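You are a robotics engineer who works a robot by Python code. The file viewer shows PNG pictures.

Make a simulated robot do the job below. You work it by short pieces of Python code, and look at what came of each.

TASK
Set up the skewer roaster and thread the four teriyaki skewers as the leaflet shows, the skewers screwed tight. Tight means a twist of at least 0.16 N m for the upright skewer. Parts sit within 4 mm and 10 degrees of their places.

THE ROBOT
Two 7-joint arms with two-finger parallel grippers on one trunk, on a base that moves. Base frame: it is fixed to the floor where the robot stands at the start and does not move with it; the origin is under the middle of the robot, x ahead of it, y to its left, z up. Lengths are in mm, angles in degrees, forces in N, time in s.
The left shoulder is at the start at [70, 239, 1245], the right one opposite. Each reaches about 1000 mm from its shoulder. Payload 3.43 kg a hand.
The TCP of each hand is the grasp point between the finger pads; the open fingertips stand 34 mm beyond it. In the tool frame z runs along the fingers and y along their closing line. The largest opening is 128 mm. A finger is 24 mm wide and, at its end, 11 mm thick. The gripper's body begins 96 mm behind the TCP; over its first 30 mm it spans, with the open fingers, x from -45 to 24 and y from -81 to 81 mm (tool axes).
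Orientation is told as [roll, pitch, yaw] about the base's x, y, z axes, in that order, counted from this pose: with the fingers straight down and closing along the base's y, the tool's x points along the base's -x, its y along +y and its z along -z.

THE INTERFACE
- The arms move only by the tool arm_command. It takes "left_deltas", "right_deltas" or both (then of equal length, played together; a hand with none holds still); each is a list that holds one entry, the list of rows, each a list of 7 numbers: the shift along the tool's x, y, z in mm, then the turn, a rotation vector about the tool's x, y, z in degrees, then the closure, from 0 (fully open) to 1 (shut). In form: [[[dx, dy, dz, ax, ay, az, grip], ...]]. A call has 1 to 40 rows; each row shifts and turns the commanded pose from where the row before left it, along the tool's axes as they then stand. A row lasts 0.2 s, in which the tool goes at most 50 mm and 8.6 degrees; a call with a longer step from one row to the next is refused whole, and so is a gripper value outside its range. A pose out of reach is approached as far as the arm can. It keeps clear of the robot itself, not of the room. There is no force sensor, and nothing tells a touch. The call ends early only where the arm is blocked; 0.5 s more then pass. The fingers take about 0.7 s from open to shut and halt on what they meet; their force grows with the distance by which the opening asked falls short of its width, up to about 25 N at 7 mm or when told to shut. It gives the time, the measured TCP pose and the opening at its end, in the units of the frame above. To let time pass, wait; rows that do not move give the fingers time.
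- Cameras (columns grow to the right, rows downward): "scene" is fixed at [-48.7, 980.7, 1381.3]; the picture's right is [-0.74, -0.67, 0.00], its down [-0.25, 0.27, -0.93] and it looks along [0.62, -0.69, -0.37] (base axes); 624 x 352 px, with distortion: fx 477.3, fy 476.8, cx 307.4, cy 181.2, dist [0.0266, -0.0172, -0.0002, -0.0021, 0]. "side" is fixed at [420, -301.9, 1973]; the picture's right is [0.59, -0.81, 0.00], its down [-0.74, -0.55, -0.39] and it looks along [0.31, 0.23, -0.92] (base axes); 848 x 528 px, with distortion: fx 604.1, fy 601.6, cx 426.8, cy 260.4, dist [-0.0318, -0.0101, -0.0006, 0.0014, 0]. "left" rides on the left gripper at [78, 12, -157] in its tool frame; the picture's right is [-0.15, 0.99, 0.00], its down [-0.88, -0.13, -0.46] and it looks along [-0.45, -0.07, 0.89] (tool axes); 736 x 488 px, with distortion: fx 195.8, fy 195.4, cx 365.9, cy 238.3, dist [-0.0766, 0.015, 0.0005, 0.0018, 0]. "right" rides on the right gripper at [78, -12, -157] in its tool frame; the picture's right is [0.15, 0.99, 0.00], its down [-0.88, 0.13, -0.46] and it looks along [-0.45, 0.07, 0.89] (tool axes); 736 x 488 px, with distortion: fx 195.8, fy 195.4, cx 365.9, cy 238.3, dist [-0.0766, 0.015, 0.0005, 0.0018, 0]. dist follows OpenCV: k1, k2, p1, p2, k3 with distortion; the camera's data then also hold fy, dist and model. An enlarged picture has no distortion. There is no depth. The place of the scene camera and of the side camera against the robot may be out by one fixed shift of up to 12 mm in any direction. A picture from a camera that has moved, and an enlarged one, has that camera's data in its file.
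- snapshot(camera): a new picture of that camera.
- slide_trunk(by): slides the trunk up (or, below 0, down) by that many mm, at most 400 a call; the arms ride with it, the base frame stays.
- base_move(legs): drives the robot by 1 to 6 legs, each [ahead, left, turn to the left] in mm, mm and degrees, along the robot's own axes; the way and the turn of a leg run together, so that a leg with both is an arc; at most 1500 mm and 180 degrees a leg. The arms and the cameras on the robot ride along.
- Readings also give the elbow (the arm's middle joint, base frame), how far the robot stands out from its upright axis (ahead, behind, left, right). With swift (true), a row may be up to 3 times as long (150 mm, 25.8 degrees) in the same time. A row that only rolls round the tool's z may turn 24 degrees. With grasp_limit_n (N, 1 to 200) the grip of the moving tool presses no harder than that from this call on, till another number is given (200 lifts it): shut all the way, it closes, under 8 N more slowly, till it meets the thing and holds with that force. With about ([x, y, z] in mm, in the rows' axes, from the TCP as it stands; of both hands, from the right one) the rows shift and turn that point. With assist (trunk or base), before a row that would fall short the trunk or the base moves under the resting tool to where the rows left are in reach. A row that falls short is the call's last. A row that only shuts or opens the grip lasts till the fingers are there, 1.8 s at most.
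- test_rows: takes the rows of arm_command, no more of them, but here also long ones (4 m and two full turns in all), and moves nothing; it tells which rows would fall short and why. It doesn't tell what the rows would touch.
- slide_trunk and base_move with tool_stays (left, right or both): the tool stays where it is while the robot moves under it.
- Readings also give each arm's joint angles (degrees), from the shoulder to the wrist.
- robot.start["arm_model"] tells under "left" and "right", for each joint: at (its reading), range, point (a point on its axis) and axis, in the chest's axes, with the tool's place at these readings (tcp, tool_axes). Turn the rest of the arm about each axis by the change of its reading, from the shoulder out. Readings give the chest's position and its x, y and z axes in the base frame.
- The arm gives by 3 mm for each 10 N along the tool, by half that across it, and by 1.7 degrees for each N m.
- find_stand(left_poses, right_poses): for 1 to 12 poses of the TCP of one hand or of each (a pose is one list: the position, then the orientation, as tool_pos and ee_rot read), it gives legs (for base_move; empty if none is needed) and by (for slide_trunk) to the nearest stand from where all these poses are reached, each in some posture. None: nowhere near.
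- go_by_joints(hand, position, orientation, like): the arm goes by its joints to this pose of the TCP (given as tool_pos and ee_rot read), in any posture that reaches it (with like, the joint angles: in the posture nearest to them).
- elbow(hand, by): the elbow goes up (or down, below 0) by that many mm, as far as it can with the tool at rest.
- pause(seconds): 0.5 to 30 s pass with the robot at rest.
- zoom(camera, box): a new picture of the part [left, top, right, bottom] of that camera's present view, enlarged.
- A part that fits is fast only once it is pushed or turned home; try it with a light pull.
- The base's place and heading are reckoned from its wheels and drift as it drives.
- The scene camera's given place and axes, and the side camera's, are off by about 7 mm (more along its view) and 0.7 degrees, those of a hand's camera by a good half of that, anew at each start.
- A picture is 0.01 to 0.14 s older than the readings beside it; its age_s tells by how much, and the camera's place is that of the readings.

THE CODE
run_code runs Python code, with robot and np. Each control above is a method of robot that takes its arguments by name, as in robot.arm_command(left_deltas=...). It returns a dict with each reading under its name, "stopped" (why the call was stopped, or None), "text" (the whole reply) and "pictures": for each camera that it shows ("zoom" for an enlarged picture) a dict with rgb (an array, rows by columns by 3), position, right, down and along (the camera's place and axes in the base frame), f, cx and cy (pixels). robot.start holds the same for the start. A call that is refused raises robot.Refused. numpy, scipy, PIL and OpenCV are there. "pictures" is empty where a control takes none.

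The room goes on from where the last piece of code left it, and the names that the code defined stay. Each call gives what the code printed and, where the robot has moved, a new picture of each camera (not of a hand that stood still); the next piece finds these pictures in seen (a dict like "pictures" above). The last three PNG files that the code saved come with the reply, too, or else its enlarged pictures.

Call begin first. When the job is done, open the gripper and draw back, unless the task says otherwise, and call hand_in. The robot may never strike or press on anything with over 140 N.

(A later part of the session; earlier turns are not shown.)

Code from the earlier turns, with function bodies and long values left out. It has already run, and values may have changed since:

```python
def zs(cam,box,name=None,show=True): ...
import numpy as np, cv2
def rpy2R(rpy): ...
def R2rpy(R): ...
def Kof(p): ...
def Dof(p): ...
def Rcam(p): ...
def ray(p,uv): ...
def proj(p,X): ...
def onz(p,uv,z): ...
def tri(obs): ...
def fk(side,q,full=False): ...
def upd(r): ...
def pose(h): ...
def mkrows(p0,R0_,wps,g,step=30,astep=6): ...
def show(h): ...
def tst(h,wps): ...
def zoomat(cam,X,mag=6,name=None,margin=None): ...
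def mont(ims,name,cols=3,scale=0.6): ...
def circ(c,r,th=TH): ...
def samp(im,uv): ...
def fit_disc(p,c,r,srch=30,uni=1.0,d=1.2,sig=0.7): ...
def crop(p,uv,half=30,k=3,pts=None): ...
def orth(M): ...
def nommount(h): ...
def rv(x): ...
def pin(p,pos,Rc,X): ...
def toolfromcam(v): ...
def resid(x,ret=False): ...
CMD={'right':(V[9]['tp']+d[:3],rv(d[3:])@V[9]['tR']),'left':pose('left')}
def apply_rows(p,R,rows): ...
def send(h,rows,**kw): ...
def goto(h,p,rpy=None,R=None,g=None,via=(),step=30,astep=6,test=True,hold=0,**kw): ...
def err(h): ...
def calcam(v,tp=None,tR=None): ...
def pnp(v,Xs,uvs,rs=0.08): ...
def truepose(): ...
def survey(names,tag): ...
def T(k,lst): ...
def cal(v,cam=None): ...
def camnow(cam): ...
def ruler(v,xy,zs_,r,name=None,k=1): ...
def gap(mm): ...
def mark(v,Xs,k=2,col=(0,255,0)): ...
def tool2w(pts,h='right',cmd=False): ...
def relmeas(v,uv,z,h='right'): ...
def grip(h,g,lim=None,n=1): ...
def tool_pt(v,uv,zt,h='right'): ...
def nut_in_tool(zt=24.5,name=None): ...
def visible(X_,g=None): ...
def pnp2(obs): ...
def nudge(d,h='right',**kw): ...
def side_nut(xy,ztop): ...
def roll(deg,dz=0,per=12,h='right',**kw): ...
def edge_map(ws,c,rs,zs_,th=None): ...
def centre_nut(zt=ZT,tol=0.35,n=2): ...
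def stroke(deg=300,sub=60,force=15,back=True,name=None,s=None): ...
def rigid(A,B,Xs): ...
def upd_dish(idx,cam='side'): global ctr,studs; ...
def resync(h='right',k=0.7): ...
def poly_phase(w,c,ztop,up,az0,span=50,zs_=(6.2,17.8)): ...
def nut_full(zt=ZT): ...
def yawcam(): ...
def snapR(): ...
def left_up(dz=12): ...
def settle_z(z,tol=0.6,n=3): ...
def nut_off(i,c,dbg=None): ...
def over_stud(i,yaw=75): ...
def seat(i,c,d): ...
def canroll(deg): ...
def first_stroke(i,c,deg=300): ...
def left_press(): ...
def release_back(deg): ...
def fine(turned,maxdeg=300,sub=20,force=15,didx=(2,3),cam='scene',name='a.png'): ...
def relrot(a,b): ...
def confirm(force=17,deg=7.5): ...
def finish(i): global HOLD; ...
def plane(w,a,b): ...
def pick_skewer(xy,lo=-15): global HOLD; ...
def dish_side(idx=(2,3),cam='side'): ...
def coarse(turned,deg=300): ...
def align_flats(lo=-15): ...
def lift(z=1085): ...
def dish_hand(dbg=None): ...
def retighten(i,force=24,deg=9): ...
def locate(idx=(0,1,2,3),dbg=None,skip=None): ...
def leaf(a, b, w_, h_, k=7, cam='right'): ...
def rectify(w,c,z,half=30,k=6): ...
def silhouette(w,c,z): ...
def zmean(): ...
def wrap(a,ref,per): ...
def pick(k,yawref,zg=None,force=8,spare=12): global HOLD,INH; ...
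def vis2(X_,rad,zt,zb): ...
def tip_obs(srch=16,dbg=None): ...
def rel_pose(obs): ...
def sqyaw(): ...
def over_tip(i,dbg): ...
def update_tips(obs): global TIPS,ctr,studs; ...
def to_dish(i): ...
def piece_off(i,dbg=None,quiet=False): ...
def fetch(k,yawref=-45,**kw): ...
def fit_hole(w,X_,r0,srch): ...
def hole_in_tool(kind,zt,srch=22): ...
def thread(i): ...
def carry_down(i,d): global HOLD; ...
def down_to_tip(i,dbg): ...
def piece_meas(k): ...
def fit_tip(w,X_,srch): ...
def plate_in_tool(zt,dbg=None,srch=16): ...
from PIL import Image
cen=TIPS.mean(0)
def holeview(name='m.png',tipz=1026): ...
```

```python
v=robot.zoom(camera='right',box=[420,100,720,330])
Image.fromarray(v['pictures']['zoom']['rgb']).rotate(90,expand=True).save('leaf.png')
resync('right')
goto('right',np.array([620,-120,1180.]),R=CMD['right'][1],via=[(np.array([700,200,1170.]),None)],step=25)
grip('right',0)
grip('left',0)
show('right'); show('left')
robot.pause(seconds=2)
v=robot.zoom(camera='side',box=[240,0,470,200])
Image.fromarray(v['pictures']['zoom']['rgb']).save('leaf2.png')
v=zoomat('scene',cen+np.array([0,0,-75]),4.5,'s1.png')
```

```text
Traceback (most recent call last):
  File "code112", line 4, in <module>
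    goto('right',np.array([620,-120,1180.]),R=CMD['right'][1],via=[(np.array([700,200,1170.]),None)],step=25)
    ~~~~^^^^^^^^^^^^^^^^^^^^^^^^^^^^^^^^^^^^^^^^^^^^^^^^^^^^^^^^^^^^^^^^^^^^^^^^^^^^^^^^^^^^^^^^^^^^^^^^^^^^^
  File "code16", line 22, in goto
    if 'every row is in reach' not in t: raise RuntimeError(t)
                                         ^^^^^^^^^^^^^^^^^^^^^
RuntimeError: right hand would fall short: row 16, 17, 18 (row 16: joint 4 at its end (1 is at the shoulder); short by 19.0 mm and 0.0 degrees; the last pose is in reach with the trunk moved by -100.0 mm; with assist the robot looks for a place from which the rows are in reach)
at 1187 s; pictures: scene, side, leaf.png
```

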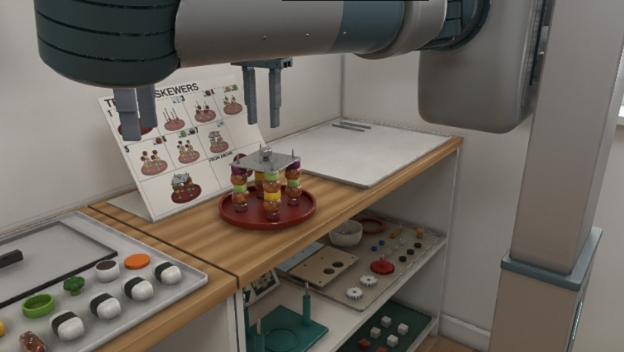

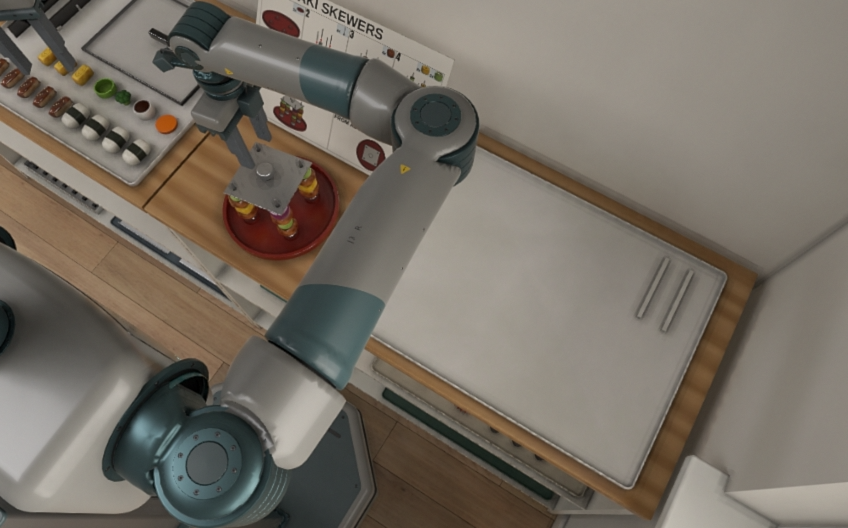

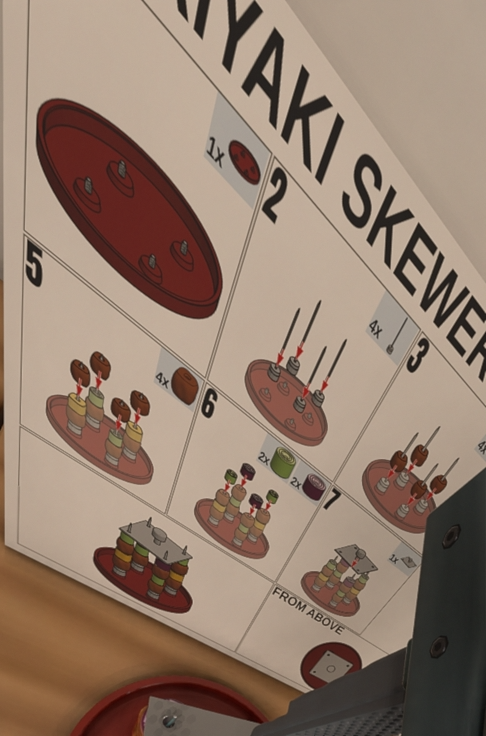

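```python
goto('right',np.array([740,-150,1170.]),R=CMD['right'][1],via=[(np.array([715,200,1165.]),None)],step=25)
grip('right',0)
grip('left',0)
show('right'); show('left')
robot.pause(seconds=2)
v=robot.zoom(camera='side',box=[240,0,470,200])
Image.fromarray(v['pictures']['zoom']['rgb']).save('leaf2.png')
v=zoomat('scene',cen+np.array([0,0,-75]),4.0,'s1.png')
v=zoomat('right',cen+np.array([0,0,-75]),5.0,'s3.png')
```

```text
right [738.6, -152.0, 1172.0] [-0.1, -0.2, -77.0] gap 127.9 q [92.0, 60.1, -81.4, 127.9, -83.0, 97.6, -30.4] elb [606.1, -460.7, 1360.3] chest [253.0, 109.0, 1347.8] t 1193.4
left [613.3, 619.2, 1199.7] [0.1, 0.1, 40.1] gap 127.9 q [83.6, 86.4, -67.2, 125.4, -80.7, 103.5, -104.3] elb [326.6, 780.5, 1355.6] chest [253.0, 109.0, 1347.8] t 1193.4
at 1195 s; pictures: scene, right, left, side, leaf2.png, s1.png, s3.png
```

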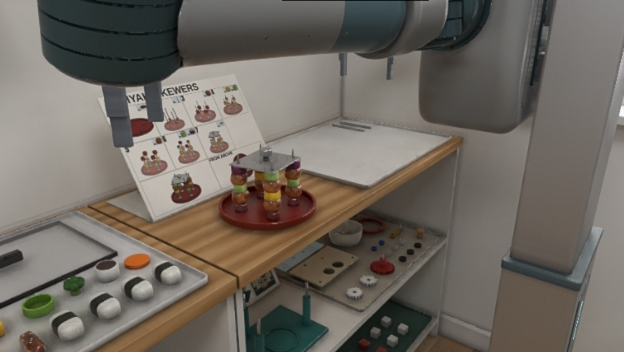

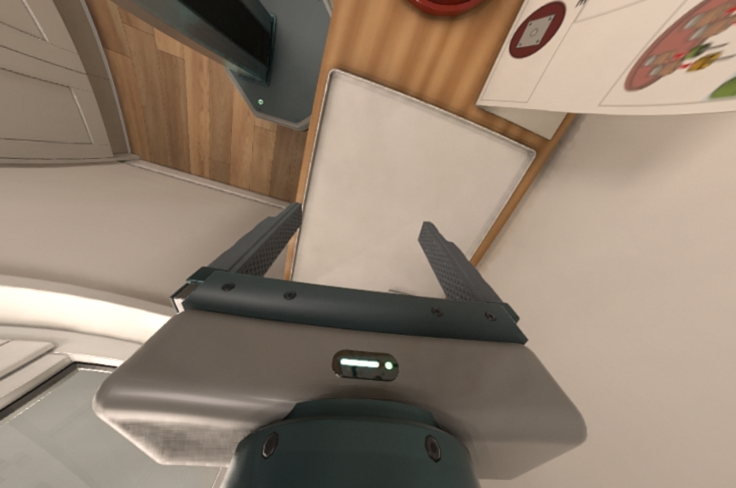

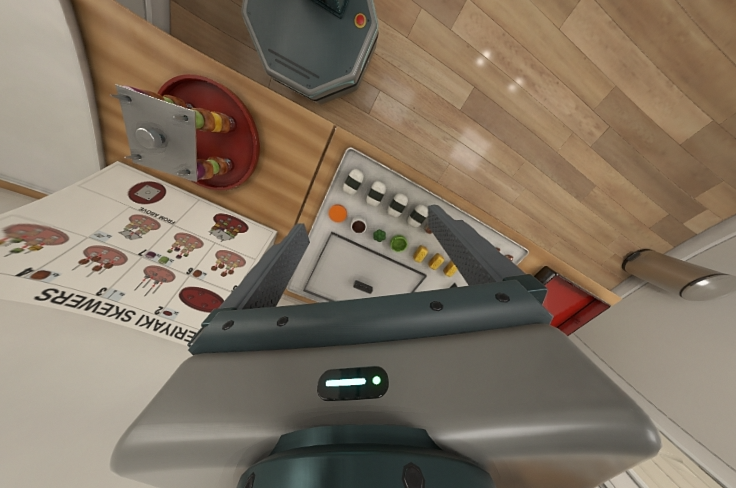

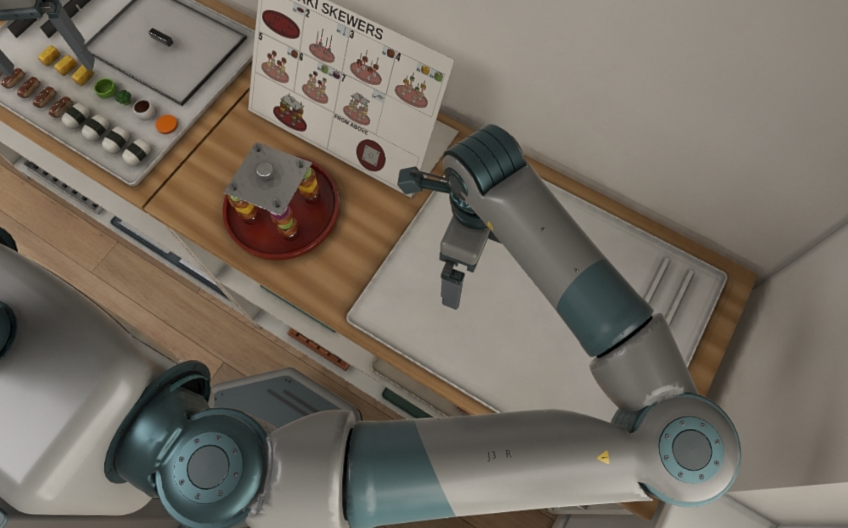

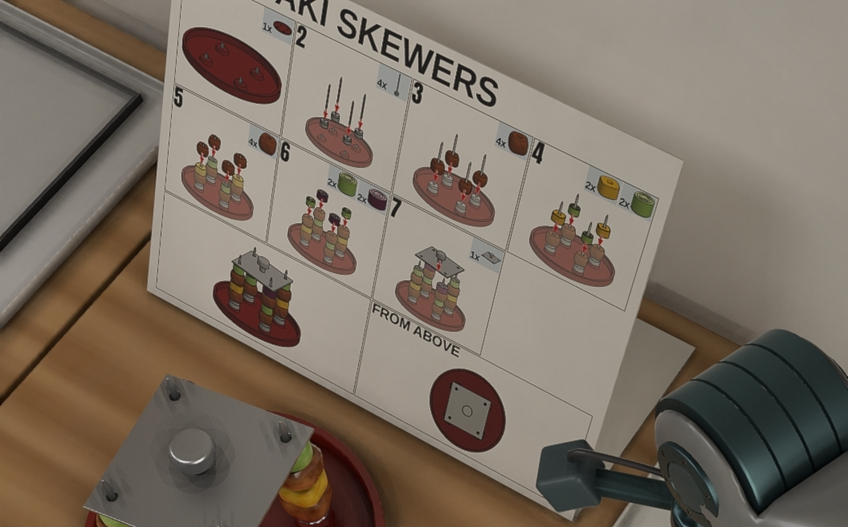

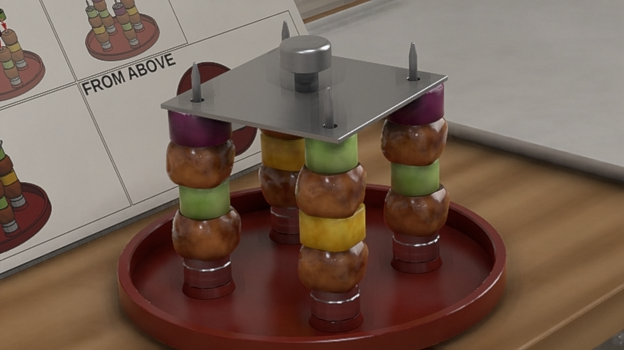

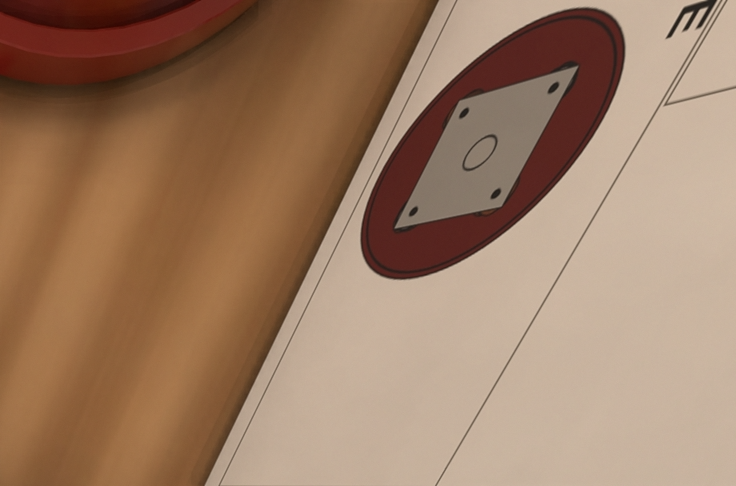

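Request:
hand_in()

```text
Handed in.
```

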